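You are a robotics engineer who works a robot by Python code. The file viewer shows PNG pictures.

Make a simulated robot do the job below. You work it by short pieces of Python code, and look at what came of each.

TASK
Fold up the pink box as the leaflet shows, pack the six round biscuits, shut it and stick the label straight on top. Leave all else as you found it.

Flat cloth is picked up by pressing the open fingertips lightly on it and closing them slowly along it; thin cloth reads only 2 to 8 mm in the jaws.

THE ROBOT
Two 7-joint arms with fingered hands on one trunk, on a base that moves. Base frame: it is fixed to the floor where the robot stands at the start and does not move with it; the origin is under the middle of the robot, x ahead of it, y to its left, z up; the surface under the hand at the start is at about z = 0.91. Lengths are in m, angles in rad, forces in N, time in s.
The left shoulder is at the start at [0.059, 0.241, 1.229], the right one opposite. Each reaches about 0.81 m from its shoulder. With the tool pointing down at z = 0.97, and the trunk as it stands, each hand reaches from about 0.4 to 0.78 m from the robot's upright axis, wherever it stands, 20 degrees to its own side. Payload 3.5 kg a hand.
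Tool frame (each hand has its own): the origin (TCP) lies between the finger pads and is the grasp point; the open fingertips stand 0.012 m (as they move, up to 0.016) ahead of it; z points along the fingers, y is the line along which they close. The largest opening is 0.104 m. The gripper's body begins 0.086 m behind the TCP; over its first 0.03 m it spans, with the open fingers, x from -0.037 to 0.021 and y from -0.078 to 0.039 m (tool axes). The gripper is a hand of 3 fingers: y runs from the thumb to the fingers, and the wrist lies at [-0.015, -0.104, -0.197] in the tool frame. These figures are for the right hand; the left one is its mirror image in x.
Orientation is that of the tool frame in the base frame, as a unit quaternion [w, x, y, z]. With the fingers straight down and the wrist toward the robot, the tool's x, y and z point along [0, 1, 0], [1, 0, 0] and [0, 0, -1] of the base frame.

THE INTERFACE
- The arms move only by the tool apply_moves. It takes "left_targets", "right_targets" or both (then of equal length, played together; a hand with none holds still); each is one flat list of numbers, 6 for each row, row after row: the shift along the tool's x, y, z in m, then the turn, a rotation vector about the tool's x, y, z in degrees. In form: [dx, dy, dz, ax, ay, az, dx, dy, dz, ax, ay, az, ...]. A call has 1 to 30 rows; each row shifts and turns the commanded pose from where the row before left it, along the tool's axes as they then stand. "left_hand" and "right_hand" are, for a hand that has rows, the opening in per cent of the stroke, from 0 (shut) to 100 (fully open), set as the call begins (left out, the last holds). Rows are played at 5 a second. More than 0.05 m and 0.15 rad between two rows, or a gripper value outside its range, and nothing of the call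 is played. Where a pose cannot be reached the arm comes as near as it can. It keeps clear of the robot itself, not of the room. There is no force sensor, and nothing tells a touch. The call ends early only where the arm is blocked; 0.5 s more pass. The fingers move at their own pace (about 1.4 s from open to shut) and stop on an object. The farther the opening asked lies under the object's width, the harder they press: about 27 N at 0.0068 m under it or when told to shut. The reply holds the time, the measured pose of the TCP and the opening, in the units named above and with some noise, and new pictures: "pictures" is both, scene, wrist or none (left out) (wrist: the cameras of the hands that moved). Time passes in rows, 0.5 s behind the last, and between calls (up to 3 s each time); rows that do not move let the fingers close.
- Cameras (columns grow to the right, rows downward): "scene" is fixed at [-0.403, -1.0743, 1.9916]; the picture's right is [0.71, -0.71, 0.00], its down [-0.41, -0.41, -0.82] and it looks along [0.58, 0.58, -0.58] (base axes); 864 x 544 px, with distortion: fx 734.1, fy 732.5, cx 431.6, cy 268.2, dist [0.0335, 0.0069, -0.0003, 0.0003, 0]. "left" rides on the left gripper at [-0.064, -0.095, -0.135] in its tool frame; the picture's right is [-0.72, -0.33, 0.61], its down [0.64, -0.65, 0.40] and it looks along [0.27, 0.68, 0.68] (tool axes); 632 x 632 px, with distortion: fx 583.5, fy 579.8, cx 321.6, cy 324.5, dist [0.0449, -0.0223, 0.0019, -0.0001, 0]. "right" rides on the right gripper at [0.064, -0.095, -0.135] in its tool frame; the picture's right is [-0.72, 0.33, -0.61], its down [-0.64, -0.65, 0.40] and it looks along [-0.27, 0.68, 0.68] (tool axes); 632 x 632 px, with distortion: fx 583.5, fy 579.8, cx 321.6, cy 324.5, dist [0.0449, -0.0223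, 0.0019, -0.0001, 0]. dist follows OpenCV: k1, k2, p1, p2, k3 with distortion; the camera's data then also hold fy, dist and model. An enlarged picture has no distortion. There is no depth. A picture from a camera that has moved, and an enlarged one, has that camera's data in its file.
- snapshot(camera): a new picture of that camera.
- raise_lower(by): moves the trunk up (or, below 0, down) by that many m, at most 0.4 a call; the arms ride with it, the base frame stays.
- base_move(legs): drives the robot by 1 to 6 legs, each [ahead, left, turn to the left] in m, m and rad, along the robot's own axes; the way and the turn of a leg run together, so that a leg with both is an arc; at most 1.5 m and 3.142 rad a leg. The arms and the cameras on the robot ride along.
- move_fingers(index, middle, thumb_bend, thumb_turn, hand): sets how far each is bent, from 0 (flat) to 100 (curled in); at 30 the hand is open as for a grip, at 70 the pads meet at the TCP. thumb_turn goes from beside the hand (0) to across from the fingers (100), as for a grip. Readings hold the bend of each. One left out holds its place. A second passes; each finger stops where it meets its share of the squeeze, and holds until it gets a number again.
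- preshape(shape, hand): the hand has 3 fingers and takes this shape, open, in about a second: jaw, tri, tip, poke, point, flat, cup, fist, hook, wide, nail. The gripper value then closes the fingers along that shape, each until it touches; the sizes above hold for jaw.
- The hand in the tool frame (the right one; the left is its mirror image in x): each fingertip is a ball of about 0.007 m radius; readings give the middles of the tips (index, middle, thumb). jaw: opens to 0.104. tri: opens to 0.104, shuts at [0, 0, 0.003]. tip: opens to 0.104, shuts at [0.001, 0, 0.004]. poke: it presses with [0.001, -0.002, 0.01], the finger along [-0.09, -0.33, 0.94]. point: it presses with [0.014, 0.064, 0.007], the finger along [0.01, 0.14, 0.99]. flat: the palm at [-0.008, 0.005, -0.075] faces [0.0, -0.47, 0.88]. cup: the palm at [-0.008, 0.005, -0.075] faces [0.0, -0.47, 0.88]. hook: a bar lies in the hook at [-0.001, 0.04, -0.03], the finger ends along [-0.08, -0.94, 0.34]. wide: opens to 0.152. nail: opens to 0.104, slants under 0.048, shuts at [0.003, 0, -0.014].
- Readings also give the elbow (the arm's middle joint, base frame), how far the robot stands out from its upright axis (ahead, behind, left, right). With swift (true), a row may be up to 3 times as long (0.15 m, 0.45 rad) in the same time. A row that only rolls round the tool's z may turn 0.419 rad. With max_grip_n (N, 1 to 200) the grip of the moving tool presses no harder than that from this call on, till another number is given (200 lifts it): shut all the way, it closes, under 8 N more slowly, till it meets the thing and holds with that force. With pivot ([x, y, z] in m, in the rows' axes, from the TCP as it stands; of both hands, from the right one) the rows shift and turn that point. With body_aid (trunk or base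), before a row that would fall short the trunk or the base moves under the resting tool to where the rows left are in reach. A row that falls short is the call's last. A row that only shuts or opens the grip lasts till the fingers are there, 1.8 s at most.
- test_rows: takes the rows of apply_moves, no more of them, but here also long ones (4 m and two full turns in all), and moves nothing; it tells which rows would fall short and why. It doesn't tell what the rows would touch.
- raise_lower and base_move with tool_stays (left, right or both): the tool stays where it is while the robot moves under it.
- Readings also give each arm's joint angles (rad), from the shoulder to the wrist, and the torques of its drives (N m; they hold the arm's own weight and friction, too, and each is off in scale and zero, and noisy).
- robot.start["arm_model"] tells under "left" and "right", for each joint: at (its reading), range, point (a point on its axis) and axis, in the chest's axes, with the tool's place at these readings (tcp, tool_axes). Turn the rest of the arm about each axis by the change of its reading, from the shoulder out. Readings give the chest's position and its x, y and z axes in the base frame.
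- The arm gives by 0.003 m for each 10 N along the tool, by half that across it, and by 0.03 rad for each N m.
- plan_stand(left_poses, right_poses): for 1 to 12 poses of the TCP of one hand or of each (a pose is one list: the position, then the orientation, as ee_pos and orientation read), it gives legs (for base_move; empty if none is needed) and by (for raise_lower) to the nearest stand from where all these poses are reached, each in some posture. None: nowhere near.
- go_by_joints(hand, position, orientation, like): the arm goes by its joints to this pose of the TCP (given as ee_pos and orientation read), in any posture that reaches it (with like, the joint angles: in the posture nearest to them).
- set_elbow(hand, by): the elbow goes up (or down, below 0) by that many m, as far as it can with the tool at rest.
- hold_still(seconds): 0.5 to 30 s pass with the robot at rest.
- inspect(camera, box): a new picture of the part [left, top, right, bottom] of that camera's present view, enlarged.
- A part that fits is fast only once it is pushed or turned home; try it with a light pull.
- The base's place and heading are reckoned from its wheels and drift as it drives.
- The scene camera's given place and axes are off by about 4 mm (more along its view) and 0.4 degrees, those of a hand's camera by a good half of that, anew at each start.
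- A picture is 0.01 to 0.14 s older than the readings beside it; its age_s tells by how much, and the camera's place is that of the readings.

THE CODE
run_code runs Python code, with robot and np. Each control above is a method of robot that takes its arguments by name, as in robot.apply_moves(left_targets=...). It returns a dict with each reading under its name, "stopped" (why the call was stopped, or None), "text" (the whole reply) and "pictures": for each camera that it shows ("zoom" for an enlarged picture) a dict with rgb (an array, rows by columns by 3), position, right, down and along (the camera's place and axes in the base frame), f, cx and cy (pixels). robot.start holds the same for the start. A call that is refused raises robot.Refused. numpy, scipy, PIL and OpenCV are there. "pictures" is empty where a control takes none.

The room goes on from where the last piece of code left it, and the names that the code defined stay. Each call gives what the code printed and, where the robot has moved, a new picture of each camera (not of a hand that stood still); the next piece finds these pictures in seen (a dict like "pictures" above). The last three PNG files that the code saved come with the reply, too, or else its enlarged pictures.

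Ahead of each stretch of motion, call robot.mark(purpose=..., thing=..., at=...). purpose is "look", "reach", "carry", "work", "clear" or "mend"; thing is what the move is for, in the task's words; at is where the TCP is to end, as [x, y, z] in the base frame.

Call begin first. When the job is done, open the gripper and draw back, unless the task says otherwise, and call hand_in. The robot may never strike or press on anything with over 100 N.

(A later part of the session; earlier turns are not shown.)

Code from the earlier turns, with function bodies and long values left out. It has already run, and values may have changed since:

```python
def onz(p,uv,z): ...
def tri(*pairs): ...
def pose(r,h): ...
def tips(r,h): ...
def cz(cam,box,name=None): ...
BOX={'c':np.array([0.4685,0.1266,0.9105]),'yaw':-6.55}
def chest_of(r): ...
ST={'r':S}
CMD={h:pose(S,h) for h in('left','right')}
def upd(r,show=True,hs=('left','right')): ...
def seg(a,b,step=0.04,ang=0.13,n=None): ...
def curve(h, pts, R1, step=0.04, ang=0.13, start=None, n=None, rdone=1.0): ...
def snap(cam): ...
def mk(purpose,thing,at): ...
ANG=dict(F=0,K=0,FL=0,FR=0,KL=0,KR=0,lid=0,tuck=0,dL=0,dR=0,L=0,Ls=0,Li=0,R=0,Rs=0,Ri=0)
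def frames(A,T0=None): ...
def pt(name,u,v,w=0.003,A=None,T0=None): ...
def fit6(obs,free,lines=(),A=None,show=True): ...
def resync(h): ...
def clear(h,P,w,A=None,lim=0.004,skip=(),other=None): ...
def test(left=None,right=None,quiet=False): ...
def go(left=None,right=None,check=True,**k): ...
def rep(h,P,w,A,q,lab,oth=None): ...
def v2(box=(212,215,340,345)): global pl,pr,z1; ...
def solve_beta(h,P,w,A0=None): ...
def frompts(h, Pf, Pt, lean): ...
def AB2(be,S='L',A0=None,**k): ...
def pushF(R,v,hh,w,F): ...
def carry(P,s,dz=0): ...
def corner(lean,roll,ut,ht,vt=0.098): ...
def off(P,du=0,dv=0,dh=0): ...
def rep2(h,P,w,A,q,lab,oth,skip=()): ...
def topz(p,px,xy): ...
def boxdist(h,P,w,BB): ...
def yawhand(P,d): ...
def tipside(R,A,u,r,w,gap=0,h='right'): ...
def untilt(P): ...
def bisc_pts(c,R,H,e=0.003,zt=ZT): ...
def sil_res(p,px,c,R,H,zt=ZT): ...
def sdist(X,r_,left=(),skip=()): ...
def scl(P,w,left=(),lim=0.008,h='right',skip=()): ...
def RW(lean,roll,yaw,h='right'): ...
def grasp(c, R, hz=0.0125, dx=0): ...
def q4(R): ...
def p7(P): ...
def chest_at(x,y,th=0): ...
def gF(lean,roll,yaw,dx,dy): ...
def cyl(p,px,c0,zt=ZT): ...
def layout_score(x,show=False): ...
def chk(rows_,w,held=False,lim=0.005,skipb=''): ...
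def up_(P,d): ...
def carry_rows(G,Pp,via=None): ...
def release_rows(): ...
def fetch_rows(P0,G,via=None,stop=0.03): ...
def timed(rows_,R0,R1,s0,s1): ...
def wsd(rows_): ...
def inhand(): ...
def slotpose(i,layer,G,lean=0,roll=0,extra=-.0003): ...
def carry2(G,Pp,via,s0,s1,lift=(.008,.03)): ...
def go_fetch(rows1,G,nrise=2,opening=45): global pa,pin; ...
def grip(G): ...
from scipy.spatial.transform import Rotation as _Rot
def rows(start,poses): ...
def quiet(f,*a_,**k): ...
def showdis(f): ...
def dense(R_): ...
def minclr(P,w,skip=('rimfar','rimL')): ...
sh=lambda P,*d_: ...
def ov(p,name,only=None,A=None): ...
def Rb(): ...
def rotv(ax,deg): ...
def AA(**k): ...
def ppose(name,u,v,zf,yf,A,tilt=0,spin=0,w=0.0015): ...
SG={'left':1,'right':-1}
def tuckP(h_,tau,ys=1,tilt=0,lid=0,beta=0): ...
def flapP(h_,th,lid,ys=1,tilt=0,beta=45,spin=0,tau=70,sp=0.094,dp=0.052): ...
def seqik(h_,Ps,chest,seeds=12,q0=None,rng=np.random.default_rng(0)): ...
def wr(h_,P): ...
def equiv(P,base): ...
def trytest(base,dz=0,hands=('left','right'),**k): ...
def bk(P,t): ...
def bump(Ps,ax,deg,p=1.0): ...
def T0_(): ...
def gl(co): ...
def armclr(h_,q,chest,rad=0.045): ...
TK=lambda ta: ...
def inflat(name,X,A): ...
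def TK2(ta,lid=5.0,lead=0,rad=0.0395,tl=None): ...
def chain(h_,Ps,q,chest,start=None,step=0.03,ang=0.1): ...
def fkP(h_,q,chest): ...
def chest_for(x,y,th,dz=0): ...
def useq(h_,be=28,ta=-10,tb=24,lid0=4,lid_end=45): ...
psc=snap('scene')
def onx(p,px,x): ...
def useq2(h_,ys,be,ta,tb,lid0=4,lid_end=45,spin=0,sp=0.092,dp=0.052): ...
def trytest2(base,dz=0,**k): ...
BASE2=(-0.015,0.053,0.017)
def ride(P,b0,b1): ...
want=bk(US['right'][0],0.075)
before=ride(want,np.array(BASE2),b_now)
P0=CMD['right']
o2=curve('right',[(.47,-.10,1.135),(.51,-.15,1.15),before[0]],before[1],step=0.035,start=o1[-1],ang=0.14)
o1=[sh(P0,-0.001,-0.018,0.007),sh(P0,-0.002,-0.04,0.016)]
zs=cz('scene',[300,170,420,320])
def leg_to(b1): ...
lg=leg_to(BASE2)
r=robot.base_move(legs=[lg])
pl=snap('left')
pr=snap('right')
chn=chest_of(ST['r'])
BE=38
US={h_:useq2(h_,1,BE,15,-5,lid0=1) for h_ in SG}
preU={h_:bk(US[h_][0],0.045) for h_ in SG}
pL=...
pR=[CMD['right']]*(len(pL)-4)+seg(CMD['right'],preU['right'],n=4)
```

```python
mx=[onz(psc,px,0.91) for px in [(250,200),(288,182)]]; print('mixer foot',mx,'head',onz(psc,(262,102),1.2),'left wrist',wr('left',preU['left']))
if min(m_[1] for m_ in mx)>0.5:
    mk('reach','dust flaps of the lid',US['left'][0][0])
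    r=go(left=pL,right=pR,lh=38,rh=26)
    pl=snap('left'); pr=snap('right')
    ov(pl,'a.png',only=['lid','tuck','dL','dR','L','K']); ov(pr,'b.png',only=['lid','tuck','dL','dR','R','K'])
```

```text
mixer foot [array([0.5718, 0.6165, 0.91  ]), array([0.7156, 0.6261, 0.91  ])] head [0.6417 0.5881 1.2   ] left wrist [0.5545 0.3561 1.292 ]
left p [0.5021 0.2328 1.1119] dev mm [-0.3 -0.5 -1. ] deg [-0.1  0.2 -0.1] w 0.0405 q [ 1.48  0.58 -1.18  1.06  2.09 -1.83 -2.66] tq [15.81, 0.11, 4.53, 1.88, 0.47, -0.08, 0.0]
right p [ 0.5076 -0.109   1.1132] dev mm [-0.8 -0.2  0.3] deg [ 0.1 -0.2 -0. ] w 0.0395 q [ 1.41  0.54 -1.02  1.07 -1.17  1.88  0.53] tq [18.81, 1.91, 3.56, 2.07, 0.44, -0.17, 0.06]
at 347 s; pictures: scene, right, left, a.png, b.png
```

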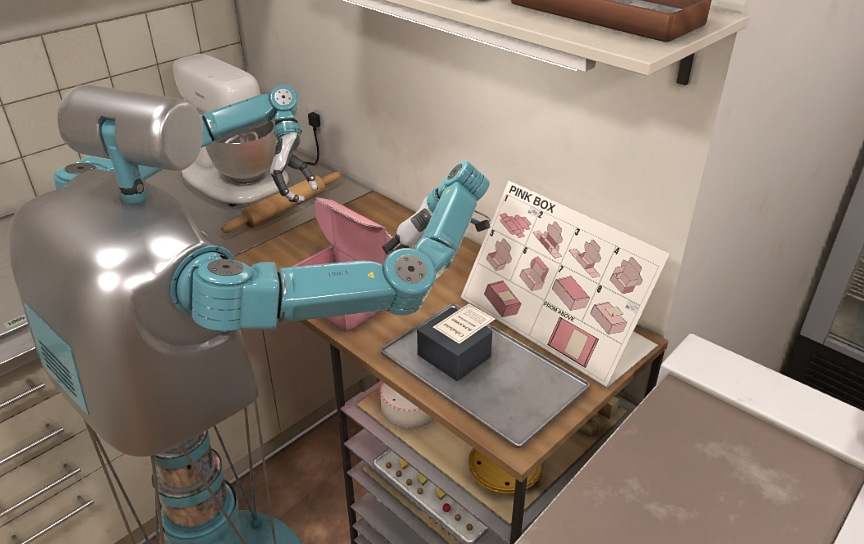

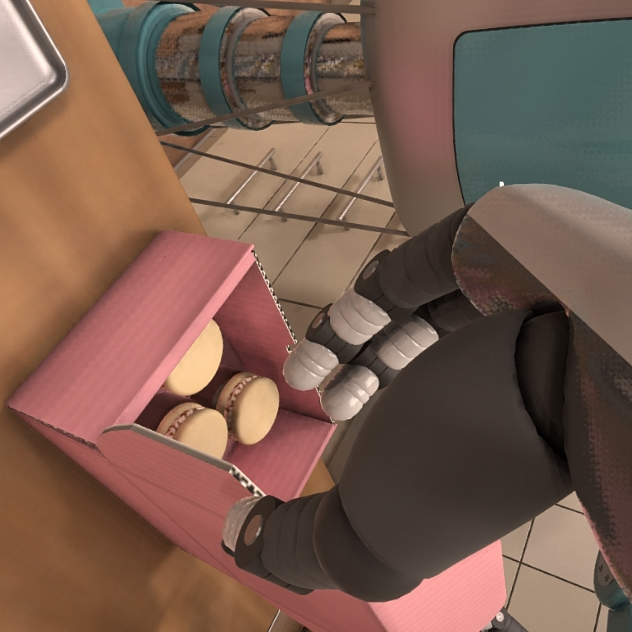

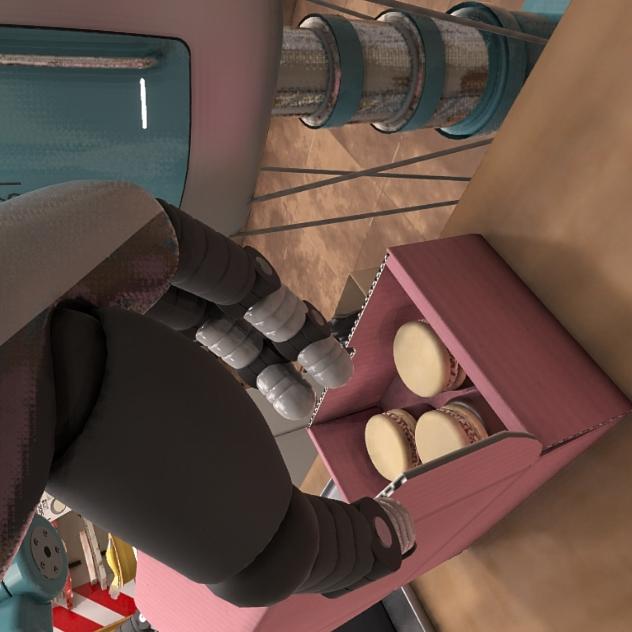

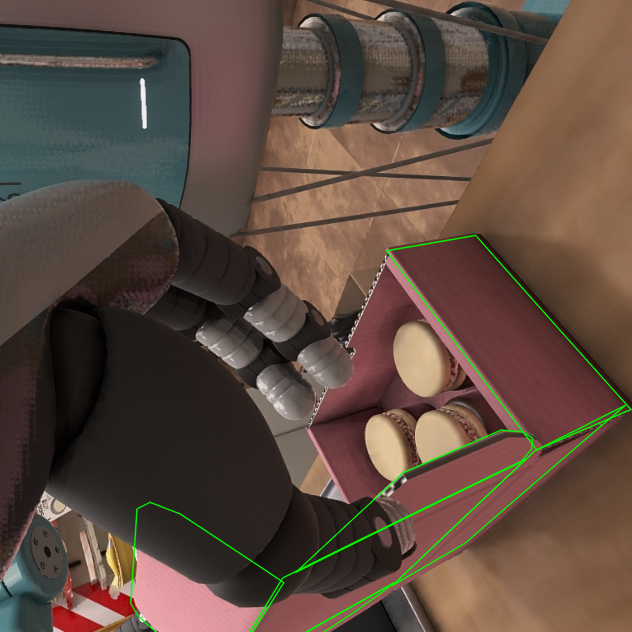

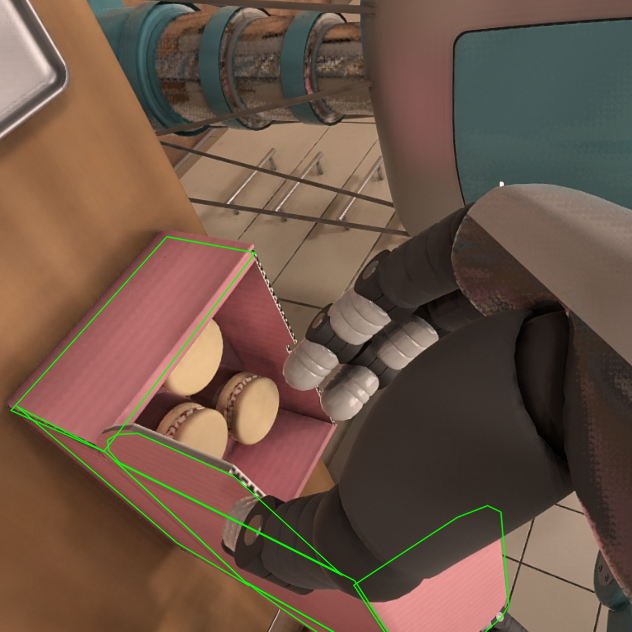

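```python
zl=cz('left',[360,400,560,540],'a.png'); zr=cz('right',[80,400,280,540],'b.png')
obs=[(pr,'dR',(.247,-.1555,.003),(233,464)),(pl,'dL',(.247,.1555,.003),(404,473)),
     (pr,'R',(-.0703,-.1025,0),(161,231)),(pr,'R',(.0703,-.1025,0),(8,404)),(pr,'R',(-.0703,-.175,0),(252,245)),
     (pl,'L',(-.0703,.1025,0),(480,234)),(pl,'L',(-.0703,.175,0),(388,248)),(pl,'L',(.0703,.175,0),(543,450))]
sv=(BOX['c'].copy(),BOX['yaw'])
A2=fit6(obs,['x','y','z','yaw','lid'])
```

```text
c [0.443  0.0598 0.9084] yaw 0.54 {'pit': 0.0, 'rol': 0.0} {'lid': 1.9} res mm [0.3 0.3 1.2 1.8 1.  0.8 1.1 1. ]
at 347 s; pictures: a.png, b.png
```

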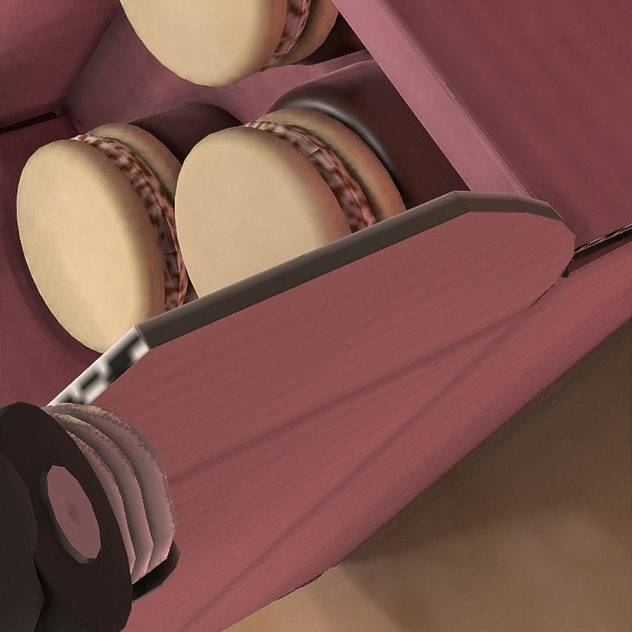

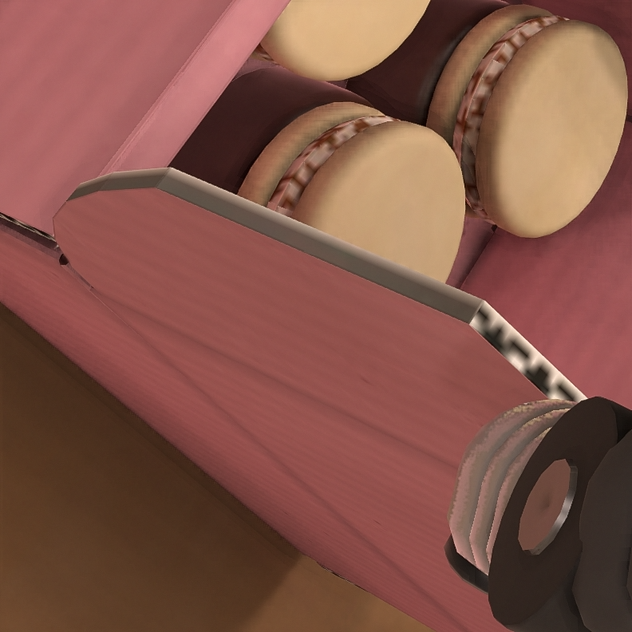

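```python
BOX['c'][2]=0.909; ANG.update(lid=1.9)
def UP(h_,th,lid,lead=0,tilt=None,sp=0.092,dp=0.050,be=None):
    tl=15-20*np.clip((th-25)/65,0,1) if tilt is None else tilt
    P_=flapP(h_,th,lid,1,tilt=tl,beta=BE if be is None else be,sp=sp,dp=dp)
    ax=SG[h_]*(Rb()@frames(AA(lid=lid))['lid'][0][:,0])
    c_=P_[0]+P_[1]@np.array([0,0,.003]); R2=rotv(ax,lead)@P_[1]
    return (c_-R2@np.array([0,0,.003]),R2)
a1,a2=UP('left',10,2,0),UP('left',0,2,10); print(np.degrees(_Rot.from_matrix(a1[1].T@a2[1]).magnitude()))
G0={h_:UP(h_,0,1.9) for h_ in SG}
r=go(left=[bk(G0['left'],t) for t in (.022,.006,0)],right=[bk(G0['right'],t) for t in (.022,.006,0)],lh=38,rh=26,show=False)
r=go(left=[G0['left']],right=[G0['right']],lh=0,rh=0,max_grip_n=25)
print(r['left_fingertips'],r['right_fingertips'])
pl0=snap('left'); pr0=snap('right')
mk('work','dust flaps of the lid',UP('left',92,2)[0])
sq=[(2,4),(6,8),(11,10),(17,10)]
r=go(left=[UP('left',t,1.9,l) for t,l in sq],right=[UP('right',t,1.9,l) for t,l in sq],lh=0,rh=0,max_grip_n=25)
print(r['left_fingertips'],r['right_fingertips'])
pl=snap('left'); pr=snap('right'); A_=AA(dL=17,dR=17)
ov(pl,'a.png',only=['lid','tuck','dL','L','K'],A=A_); ov(pr,'b.png',only=['lid','tuck','dR','R','K'],A=A_)
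```

```text
3.0748163224380496e-15
left p [0.5132 0.2014 1.077 ] dev mm [-0.3 -1.4 -0.7] deg [ 0.2  0.3 -0.3] w 0.0003 q [ 1.44  0.49 -1.19  0.99  2.02 -1.77 -2.7 ] tq [16.27, 0.28, 5.01, 1.54, 0.4, -0.05, 0.1]
right p [ 0.5162 -0.0819  1.0775] dev mm [ 0.  -0.1 -0.2] deg [ 0.1 -0.1  0. ] w 0.0 q [ 1.36  0.48 -1.05  1.03 -1.21  1.8   0.49] tq [19.47, 1.71, 3.63, 1.27, 0.21, -0.04, 0.06]
[[-0.0052, 0.0042, 0.0026], [0.01, 0.0032, 0.0029], [-0.0015, -0.0083, 0.0021]] [[0.006, 0.0024, 0.0038], [-0.0095, 0.0024, 0.0042], [-0.0002, -0.0101, 0.0029]]
left p [0.4982 0.1965 1.077 ] dev mm [ 0.  -3.4 -0.9] deg [-0.2  0.2 -0.5] w 0.0004 q [ 1.34  0.75 -1.17  1.51  1.97 -1.33 -2.14] tq [13.92, 4.16, 6.44, 0.37, -0.15, -0.11, 0.26]
right p [ 0.5008 -0.0768  1.0791] dev mm [-0.   2.4  1.2] deg [ 0.4 -0.1  0.4] w 0.0 q [ 1.25  0.72 -1.04  1.53 -1.25  1.38  1.04] tq [16.36, 5.78, 4.75, -0.08, -0.2, -0.01, 0.28]
[[-0.0049, 0.0036, 0.0038], [0.0106, 0.0041, 0.0041], [0.0, -0.0089, 0.0023]] [[0.0035, 0.002, 0.0037], [-0.0089, 0.0027, 0.0039], [-0.0003, -0.0104, 0.0031]]
at 352 s; pictures: scene, right, left, a.png, b.png
```

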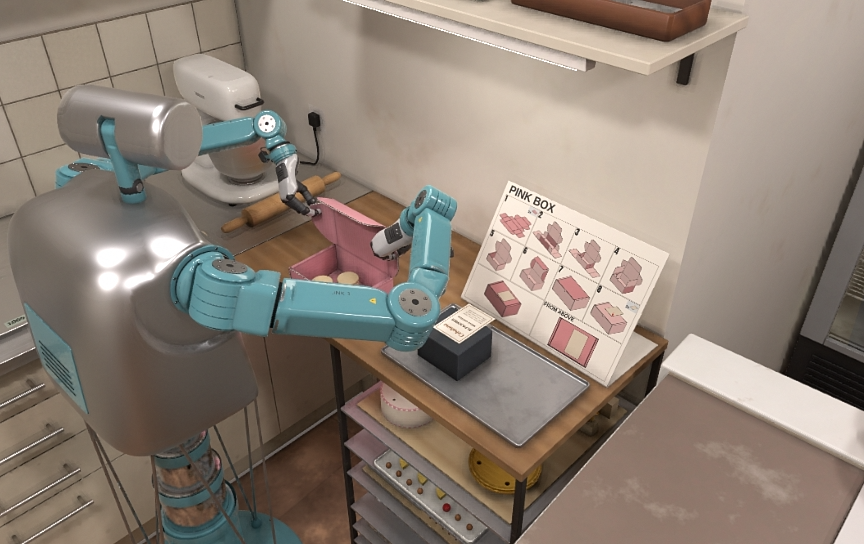

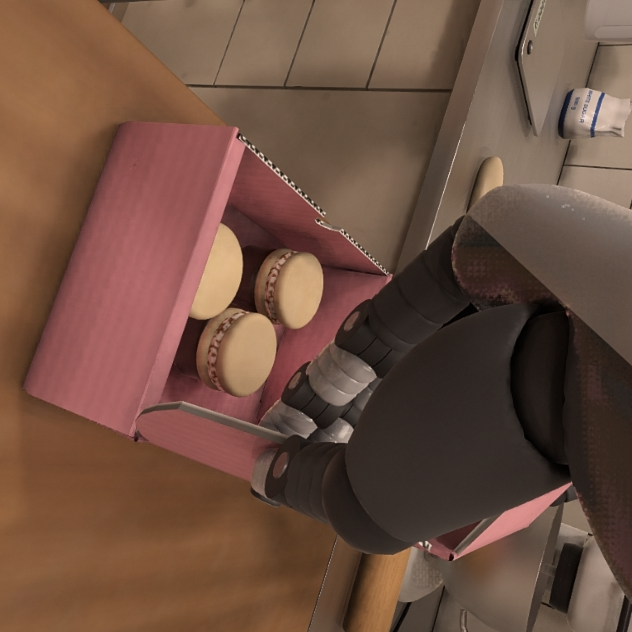

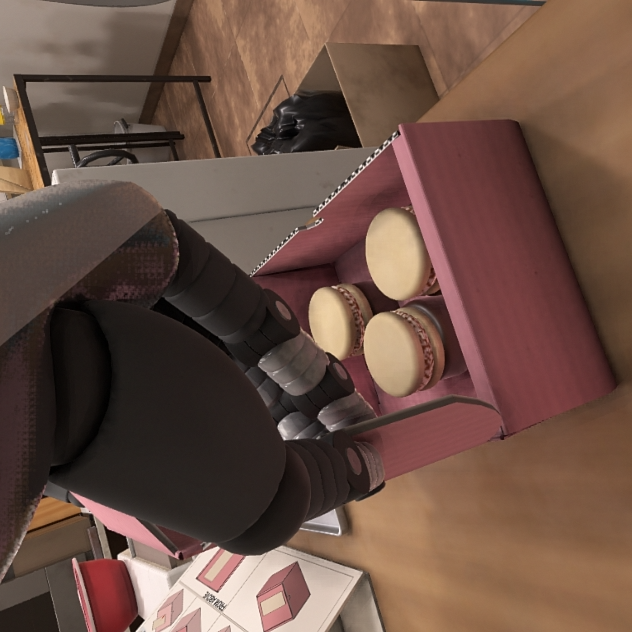

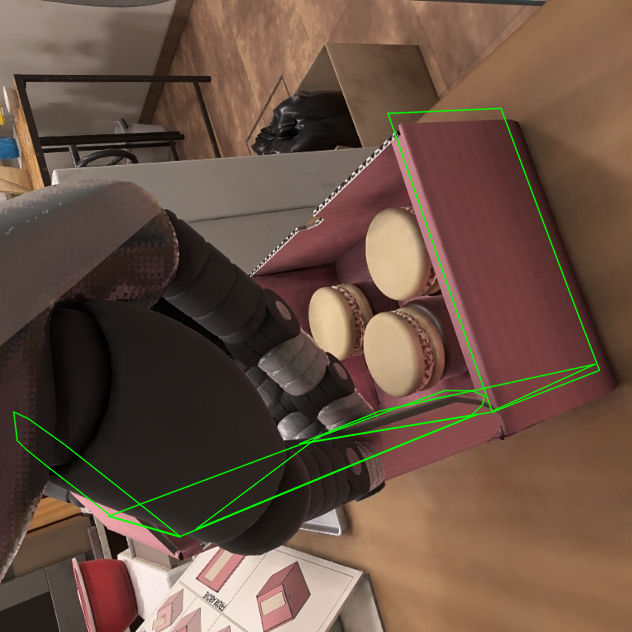

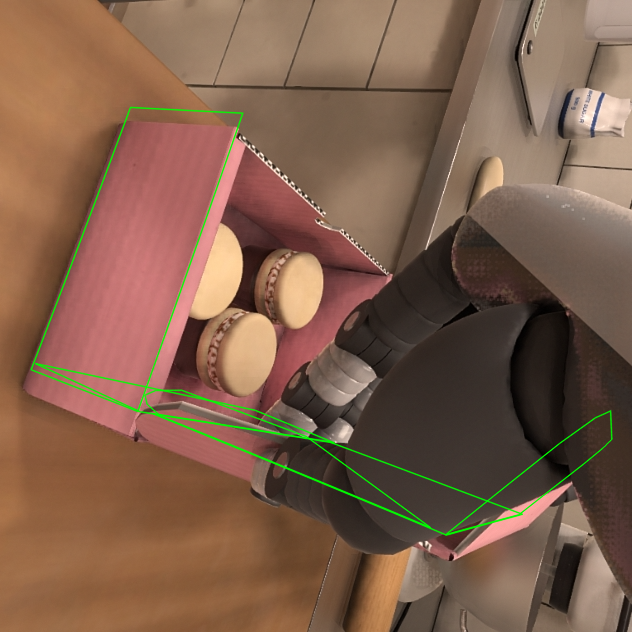

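```python
zl=cz('left',[340,360,540,470],'a.png'); zr=cz('right',[100,370,300,480],'b.png')
obs=[(pr,'R',(-.0703,-.1025,0),(120,123)),(pr,'R',(.0703,-.1025,0),(23,388)),(pr,'R',(-.0703,-.175,0),(237,128)),(pr,'K',(.1415,-.1,.0015),(137,439)),
     (pl,'L',(-.0703,.1025,0),(517,120)),(pl,'L',(-.0703,.175,0),(400,125)),(pl,'L',(.0703,.1025,0),(617,387)),(pl,'K',(.1415,.1,.0015),(503,437)),
     (pr,'dR',(.202,-.1555,.0015),(182,406)),(pl,'dL',(.202,.1555,.0015),(453,399)),(pr,'lid',(.276,-.092,.0015),(451,557)),(pl,'lid',(.276,.092,.0015),(179,555))]
A2=fit6(obs,['x','y','z','yaw','lid','dL','dR'],A=AA(dL=30,dR=30))
for h_ in SG:
    nm_='d'+h_[0].upper()
    print(h_,[np.round(inflat(nm_,X_,A2)-np.array([.1415,SG[h_]*.0905,0]),4) for X_ in tips(ST['r'],h_)])
    pp=pose(ST['r'],h_); print('   pinch',np.round(inflat(nm_,pp[0]+pp[1][:,2]*.003,A2)-np.array([.1415,SG[h_]*.0905,0]),4),'axes in flap',np.round((Rb()@frames(A2)[nm_][0]).T@pp[1],2).T.tolist())
```

```text
c [0.4526 0.0625 0.9097] yaw 0.62 {'pit': 0.0, 'rol': 0.0} {'lid': 4.2, 'dL': 21.8, 'dR': 20.7} res mm [1.8 0.5 1.7 0.5 1.8 0.3 0.6 0.6 0.3 0.5 2.3 1.4]
left [array([0.087 , 0.0489, 0.0087]), array([0.0961, 0.0363, 0.0077]), array([ 0.0932,  0.0488, -0.0033])]
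   pinch [0.0912 0.0463 0.005 ] axes in flap [[0.6, -0.79, -0.09], [-0.17, -0.24, 0.96], [-0.78, -0.56, -0.27]]
right [array([ 0.0903, -0.0541,  0.0059]), array([ 0.0976, -0.0441,  0.0052]), array([ 0.0952, -0.0546, -0.0061])]
   pinch [ 0.0933 -0.0523  0.0039] axes in flap [[-0.61, -0.79, 0.11], [-0.17, 0.26, 0.95], [-0.78, 0.56, -0.29]]
at 352 s; pictures: a.png, b.png
```

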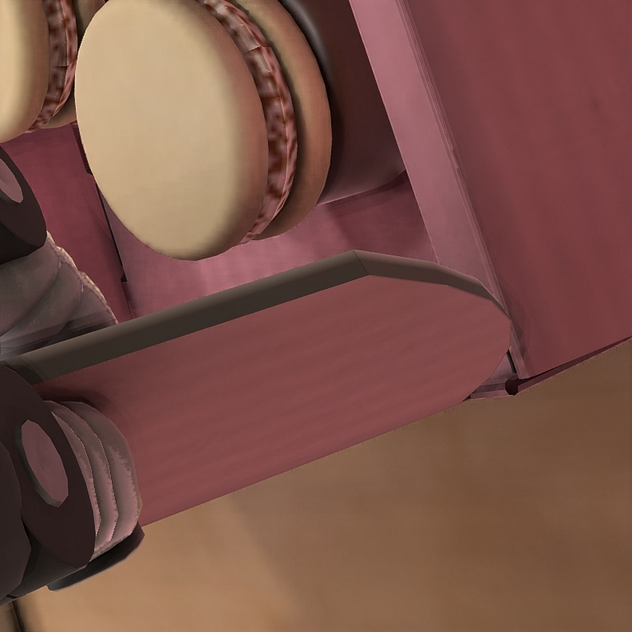

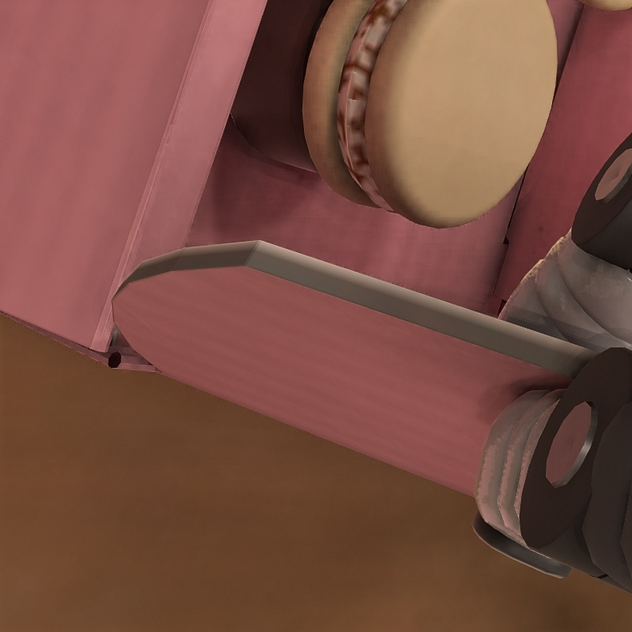

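```python
BOX['c'][:]=(0.4526,0.0600,0.9093); BOX['yaw']=0.58; ANG.update(lid=4.2)
UK=dict(sp=0.0922,dp=0.0493)
for h_ in SG: print(h_,(UP(h_,21,4.2,6,**UK)[0]-pose(ST['r'],h_)[0])*1000)
sq=[(27,5),(35,4),(43,3),(51,3),(59,2),(67,2),(75,2),(82,2),(88,2),(93,2)]
SL={h_:[UP(h_,t,4.2,l,**UK) for t,l in sq] for h_ in SG}
r=go(left=SL['left'],right=SL['right'],lh=0,rh=0,max_grip_n=25)
print(r['left_fingertips'],r['right_fingertips'])
ANG.update(dL=93,dR=93)
pl=snap('left'); pr=snap('right')
ov(pl,'a.png',only=['lid','tuck','dL','L','K']); ov(pr,'b.png',only=['lid','tuck','dR','R','K'])
zs=cz('scene',[270,170,420,340],'c.png')
```

```text
left [2.7233 1.7589 0.6037]
right [ 2.9124 -0.4522 -1.4963]
left p [0.4694 0.1483 1.0776] dev mm [-0.1  0.1  0.9] deg [ 0.1 -0.  -0.4] w 0.0 q [ 1.2   0.87 -1.23  2.15  0.94 -0.82 -0.42] tq [11.24, 1.04, 5.89, 2.1, 0.1, 1.02, 0.08]
right p [ 0.4701 -0.0281  1.0777] dev mm [-1.2 -0.3  1. ] deg [-0.1  0.1  0.2] w 0.0 q [ 1.07  0.81 -1.07  2.16 -2.22  0.92  2.68] tq [13.03, 2.52, 4.57, 1.66, -0.02, -0.81, 0.1]
[[-0.0057, 0.0036, 0.0035], [0.0075, 0.0041, 0.003], [-0.0015, -0.0084, 0.0017]] [[0.005, 0.0011, 0.0034], [-0.0098, 0.0035, 0.0039], [-0.0003, -0.0091, 0.0015]]
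at 355 s; pictures: scene, right, left, a.png, b.png, c.png
```

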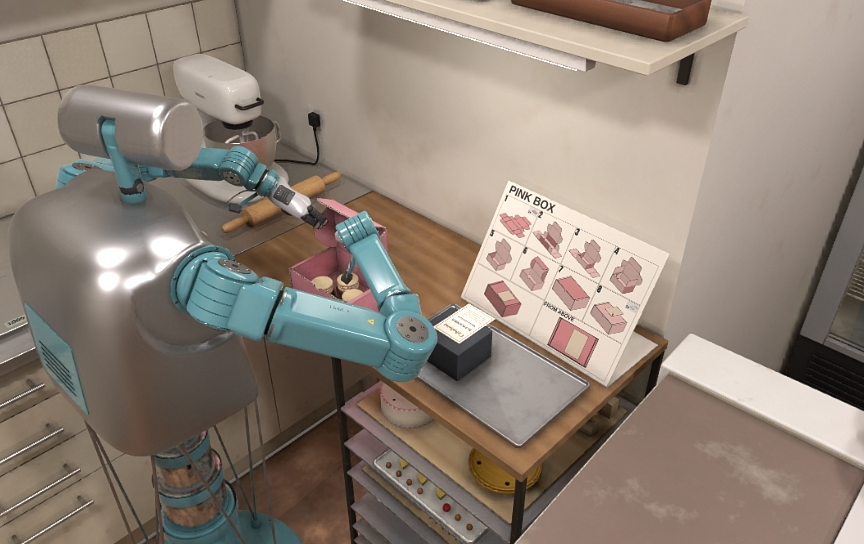

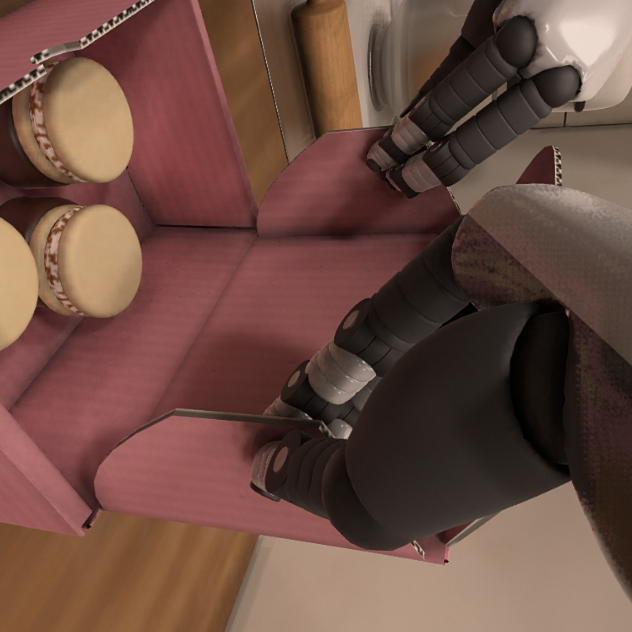

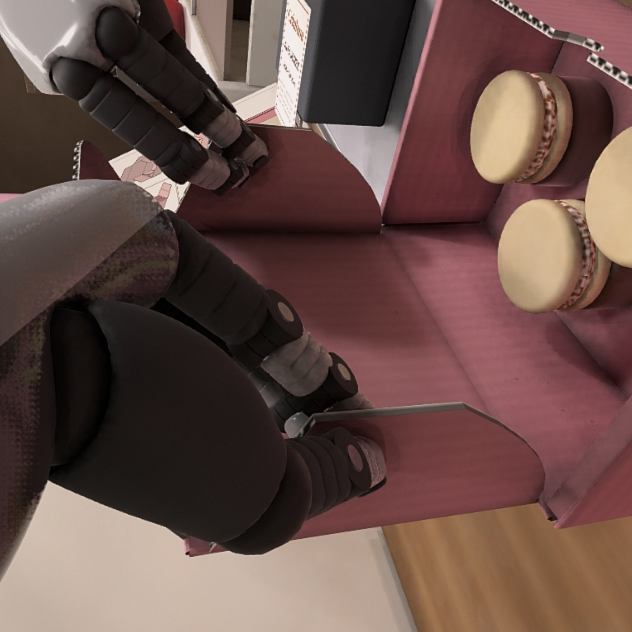

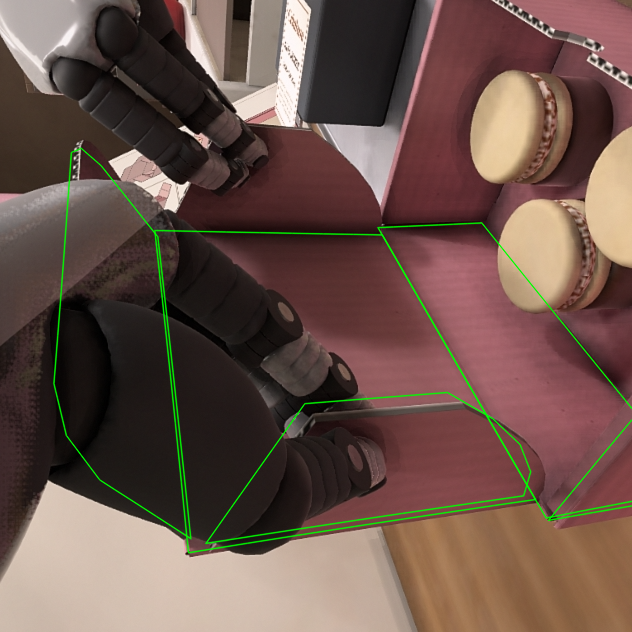

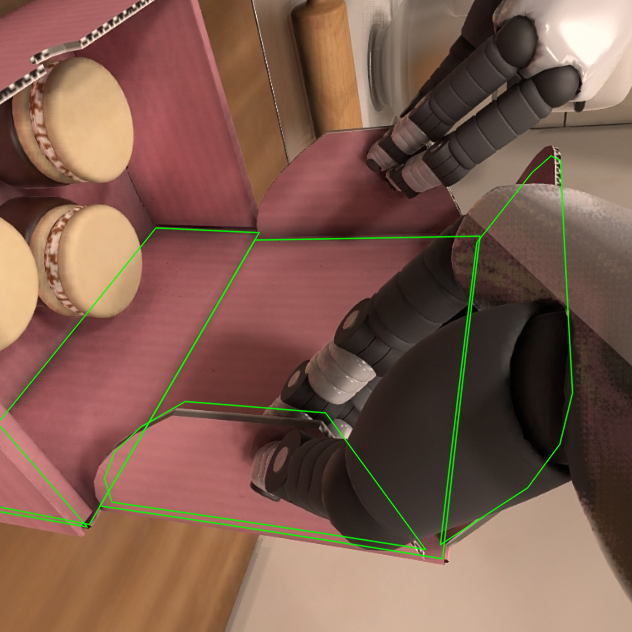

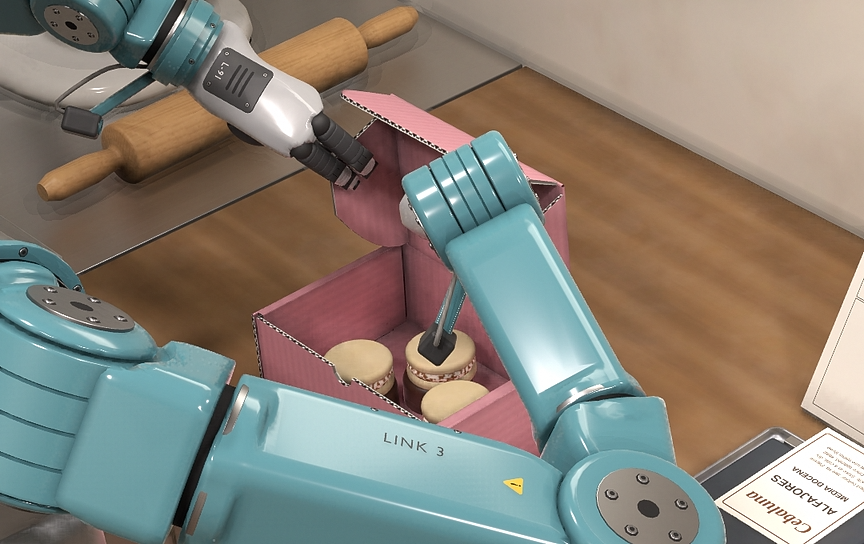

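```python
obs=[(pr,'dR',(.202,-.1555,.0015),(175,411)),(pr,'K',(.1415,-.1,.0015),(87,526)),(pr,'lid',(.276,-.092,.0015),(446,561)),(pr,'dL',(.202,.1555,.003),(326,132)),
     (pl,'dL',(.202,.1555,.0015),(464,406)),(pl,'K',(.1415,.1,.0015),(551,519)),(pl,'lid',(.276,.092,.0015),(187,553)),(pl,'dR',(.202,-.1555,.003),(311,129))]
sv=(BOX['c'].copy(),BOX['yaw'])
A2=fit6(obs,['x','y','z','yaw','lid','dL','dR'])
for h_ in SG:
    nm_='d'+h_[0].upper(); pp=pose(ST['r'],h_)
    print(h_,'pinch',np.round(inflat(nm_,pp[0]+pp[1][:,2]*.003,A2)-np.array([.1415,SG[h_]*.0905,0]),4))
print('hinge',pt('K',.1415,0,.0015,A2))
BOX['c'],BOX['yaw']=sv[0].copy(),sv[1]; print('hinge model',pt('K',.1415,0,.0015))
LW={h_:[UP(h_,95,l,2,**UK) for l in np.linspace(9,47,8)] for h_ in SG}
test(left=LW['left'],right=LW['right'])
for h_ in SG:
    qs,e,m,ij=chain(h_,LW[h_],ST['r'][h_+'_joint angles'],chn,CMD[h_]); print(h_,e,m,ij,np.round(qs[-1],2),armclr(h_,qs[-1],chn))
    print(clear(h_,LW[h_][-1],0.003,AA(lid=47,dL=95,dR=95),lim=0.02,skip=('dL','dR')))
```

```text
c [0.4511 0.0597 0.9089] yaw 1.00 {'pit': 0.0, 'rol': 0.0} {'lid': 4.4, 'dL': 87.3, 'dR': 90.2} res mm [0.1 0.9 1.8 0.2 0.4 1.3 0.9 0.9]
left pinch [0.0936 0.0466 0.0061]
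right pinch [ 0.0938 -0.0492  0.0037]
hinge [0.5228 0.061  0.9834]
hinge model [0.5243 0.0607 0.9837]
8 every row is in reach
left 1.0572190048625588e-10 0.156977618132764 (np.int64(3), np.int64(3)) [ 0.3   0.82 -1.02  2.22 -0.85 -0.48  0.04] ('rimL', 355, array([0.09, 0.5 , 1.06]), array([0.23, 0.25, 1.05]))
F/iPIP 19; tuck/mPIP 14
right 8.856794139339897e-08 0.0 (np.int64(3), np.int64(4)) [-0.12  0.42 -0.48  2.23 -2.86  0.3   1.72] ('rimF', 124, array([ 0.01, -0.3 ,  1.  ]), array([ 0.23, -0.14,  1.05]))
F/iPIP 19; tuck/mPIP 14
at 355 s; pictures: scene
```

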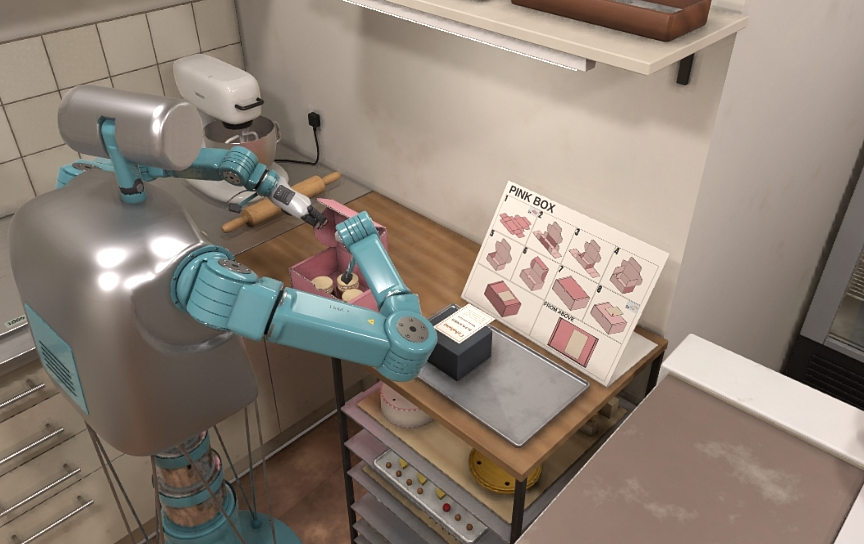

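```python
BOX['c'][0]-=0.001; UK=dict(sp=0.0928,dp=0.0484)
sq=[(95.5,7),(97,12),(97,18),(97,24),(97,29),(97,34)]
mk('work','lid',UP('left',97,47,2,**UK)[0])
r=go(left=[UP('left',t,l,2,**UK) for t,l in sq],right=[UP('right',t,l,2,**UK) for t,l in sq],lh=0,rh=0,max_grip_n=25)
print(r['left_fingertips'],r['right_fingertips'])
ANG.update(lid=34)
pl=snap('left'); pr=snap('right')
ov(pl,'a.png',only=['lid','dL','L','K']); ov(pr,'b.png',only=['lid','dR','R','K'])
zs=cz('scene',[270,170,420,340],'c.png')
```

```text
left p [0.4296 0.1442 1.0394] dev mm [-0.6 -0.2  0.6] deg [ 0.1  0.2 -0. ] w 0.0 q [ 0.62  0.88 -1.17  2.35 -0.3  -0.72 -0.1 ] tq [6.29, 2.37, 3.43, 3.74, -0.08, 0.36, 0.24]
right p [ 0.4303 -0.0245  1.0392] dev mm [-1.6  0.3  0.4] deg [0.1 0.2 0.3] w 0.0 q [ 0.02  0.39 -0.46  2.35 -2.84  0.74  1.95] tq [5.7, 0.61, 1.76, 4.03, -0.27, -0.82, 0.13]
[[-0.0057, 0.0036, 0.0035], [0.0094, 0.0034, 0.0044], [-0.0002, -0.0079, 0.0026]] [[0.0055, 0.0038, 0.0041], [-0.0098, 0.0035, 0.0039], [0.0004, -0.0071, 0.0022]]
at 357 s; pictures: scene, right, left, a.png, b.png, c.png
```

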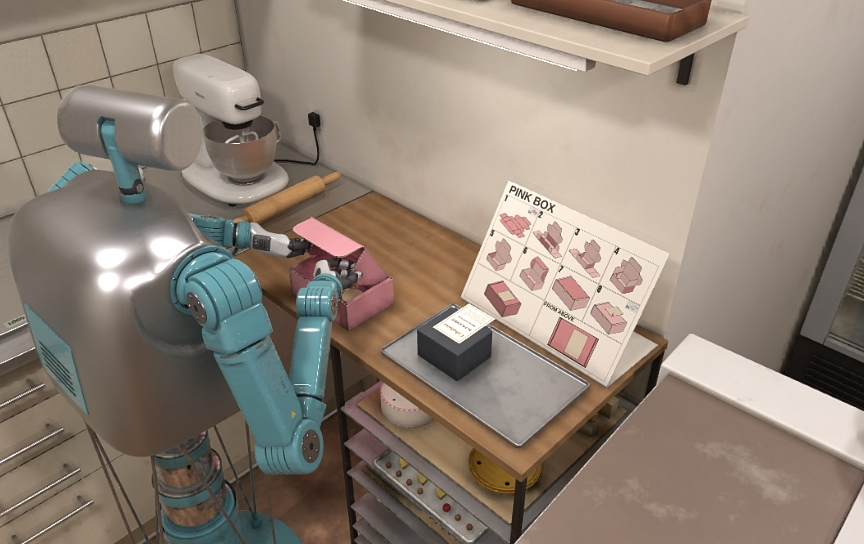

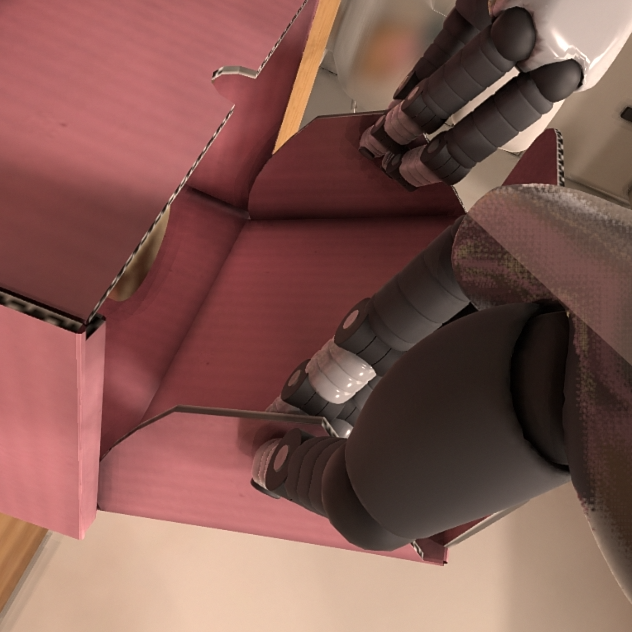

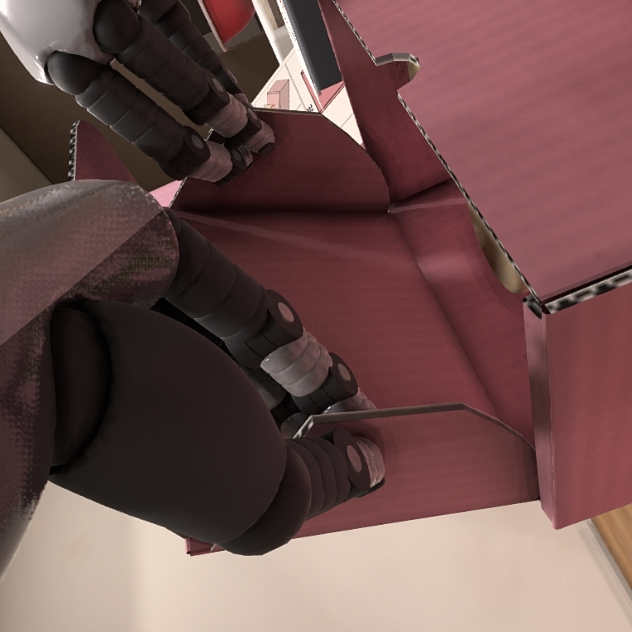

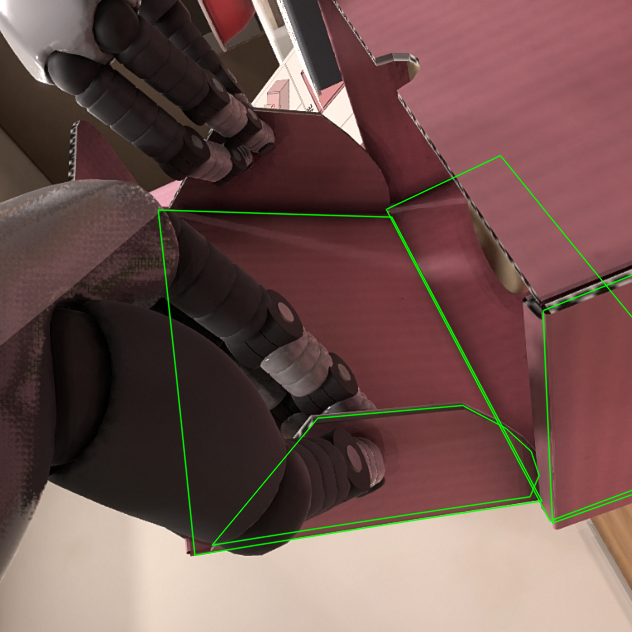

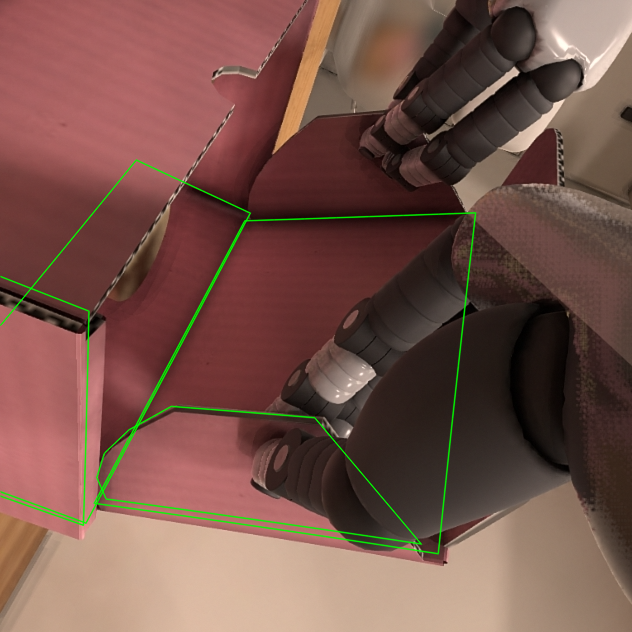

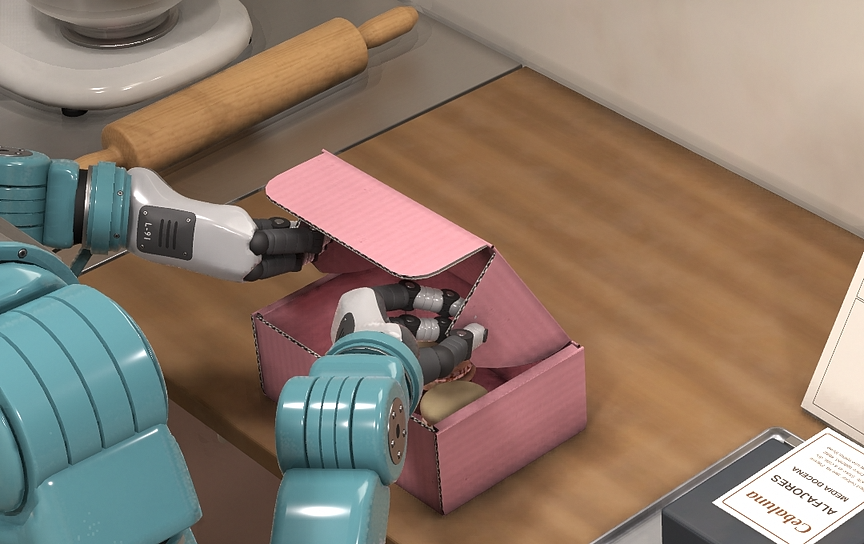

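```python
sq=[(96.5,40),(95.5,45),(95,48.5)]
LW={h_:[UP(h_,t,l,2,**UK) for t,l in sq] for h_ in SG}
A_=AA(lid=48.5,dL=91,dR=91)
for h_ in SG: print([clear(h_,bk(LW[h_][-1],t),w_,A_,lim=0.016,skip=('dL','dR')) for t,w_ in ((0,.003),(0,.028),(.03,.028),(.06,.028))],scl(LW[h_][-1],.003,h=h_,lim=.04)[1])
r=go(left=LW['left'],right=LW['right'],lh=0,rh=0,max_grip_n=25)
ANG.update(lid=48.5,dL=90,dR=90)
pl=snap('left'); pr=snap('right')
zs=cz('scene',[270,190,420,340],'c.png')
```

```text
['tuck/mPIP 13', 'tuck/mPIP 13', 'tuck/mPIP 13', ''] 
['tuck/mPIP 13', 'tuck/mPIP 13', 'tuck/mPIP 13', ''] 
left p [0.4195 0.1471 1.013 ] dev mm [ 0.3  1.1 -0.8] deg [-0.  -0.1 -0.3] w 0.0 q [ 0.3   0.82 -1.04  2.21 -0.97 -0.48  0.13] tq [5.53, 3.04, 3.21, 4.42, 0.02, -0.22, 0.17]
right p [ 0.4198 -0.0262  1.0143] dev mm [-1.1  0.4  0.5] deg [-0.2 -0.2 -0. ] w 0.0 q [-0.14  0.42 -0.48  2.21 -2.82  0.26  1.65] tq [5.01, 2.03, 0.91, 5.06, 0.06, -0.87, 0.11]
at 358 s; pictures: scene, right, left, c.png
```

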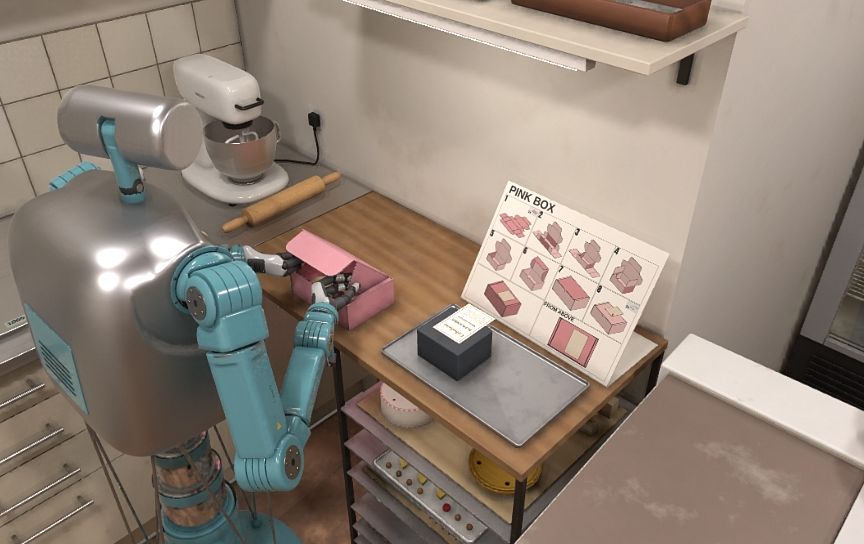

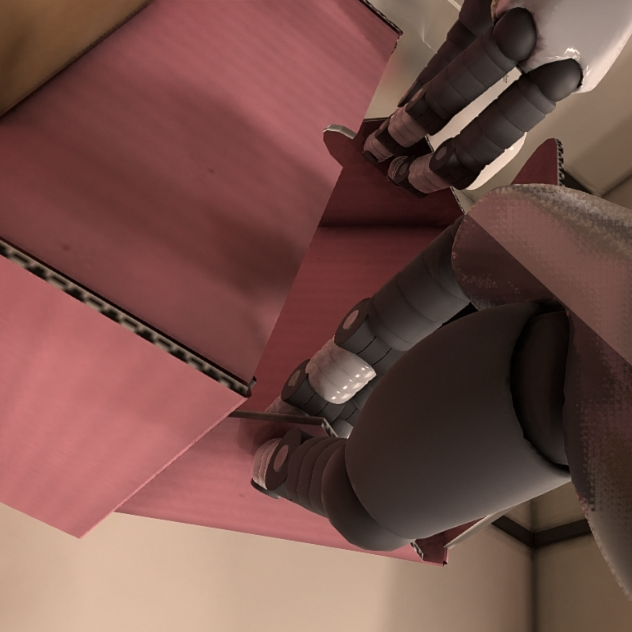

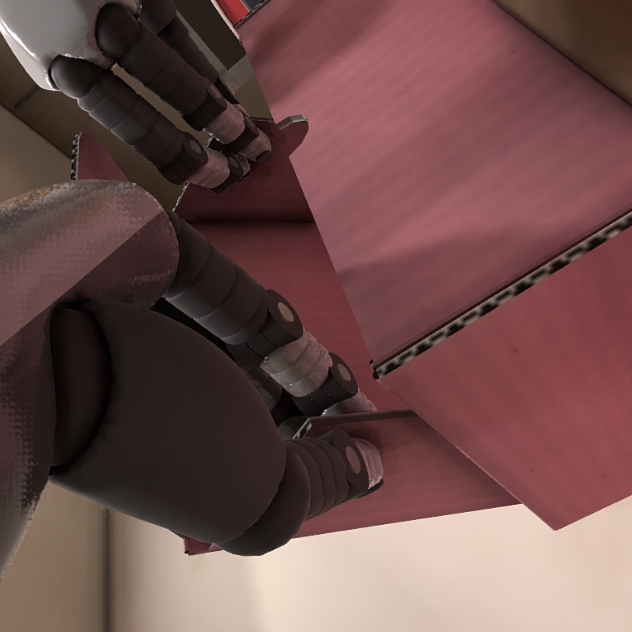

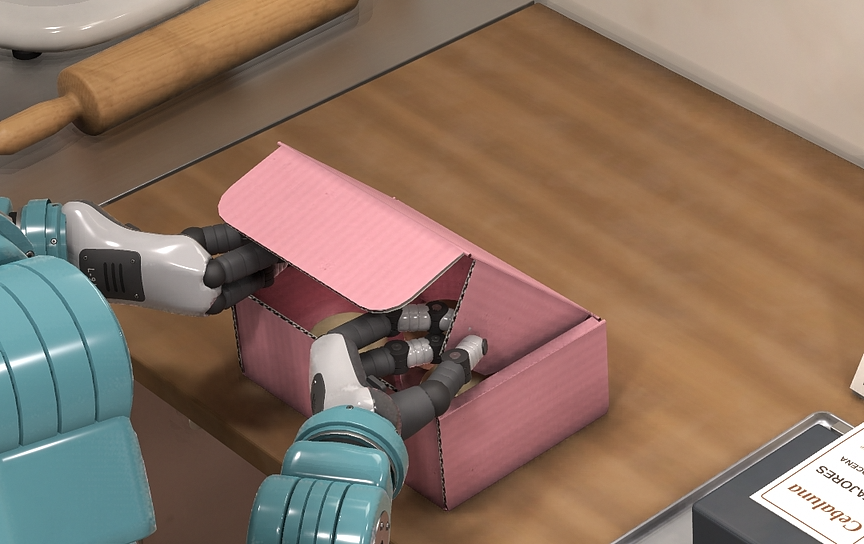

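```python
zs2=zs
def sc(p):   # scene picture shifted into the hands' frame
    q=dict(p); q['position']=np.array(p['position'])+SCO; return q
SCO=np.array([0.003,0.0015,0.0])
obs=[(pr,'dR',(.247,-.1555,.0015),(327,422)),(pr,'lid',(.276,-.092,.0015),(446,562)),(pr,'R',(.0703,-.175,0),(79,538)),(pr,'R',(-.0703,-.175,0),(244,398)),
     (pl,'lid',(.276,.092,.0015),(187,553)),(pl,'L',(.0703,.175,0),(556,530)),(pl,'L',(-.0703,.175,0),(381,378))]
lines=[(sc(zs),'tuck',(.344,-.06,0),(.344,.06,0),(290,261))]
obs+=[(sc(zs),'lid',(.276,-.092,.0015),(472,257)),(sc(zs),'lid',(.276,.092,.0015),(279,144))]
A2=fit6(obs,['x','y','z','yaw','lid','tuck'],lines)
ov(sc(zs),'a.png',only=['lid','tuck','dR','R','F'],A=A2)
print('hinge',pt('K',.1415,0,.0015,A2),'front top inner',pt('F',-.1415,0.05,.003,A2),pt('F',-.1415,-0.05,.003,A2))
print('F top R',tri((pr,(252,381)),(sc(zs),(438,413))),'F top L',tri((pl,(372,362)),(pr,(400,33))))
```

```text
c [0.4518 0.0584 0.9096] yaw 0.32 {'pit': 0.0, 'rol': 0.0} {'lid': 47.3, 'tuck': 57.1} res mm [3.7 2.2 1.4 2.8 1.3 3.  1.6 2.1 0.6 0. ]
hinge [0.5235 0.0588 0.9841] front top inner [0.3802 0.108  0.9841] [0.3807 0.008  0.9841]
F top R (array([ 0.3901, -0.0399,  0.9858]), [0.0011, 0.0011]) F top L (array([0.3796, 0.1587, 0.9831]), [0.0009, 0.0009])
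at 358 s; pictures: a.png
```

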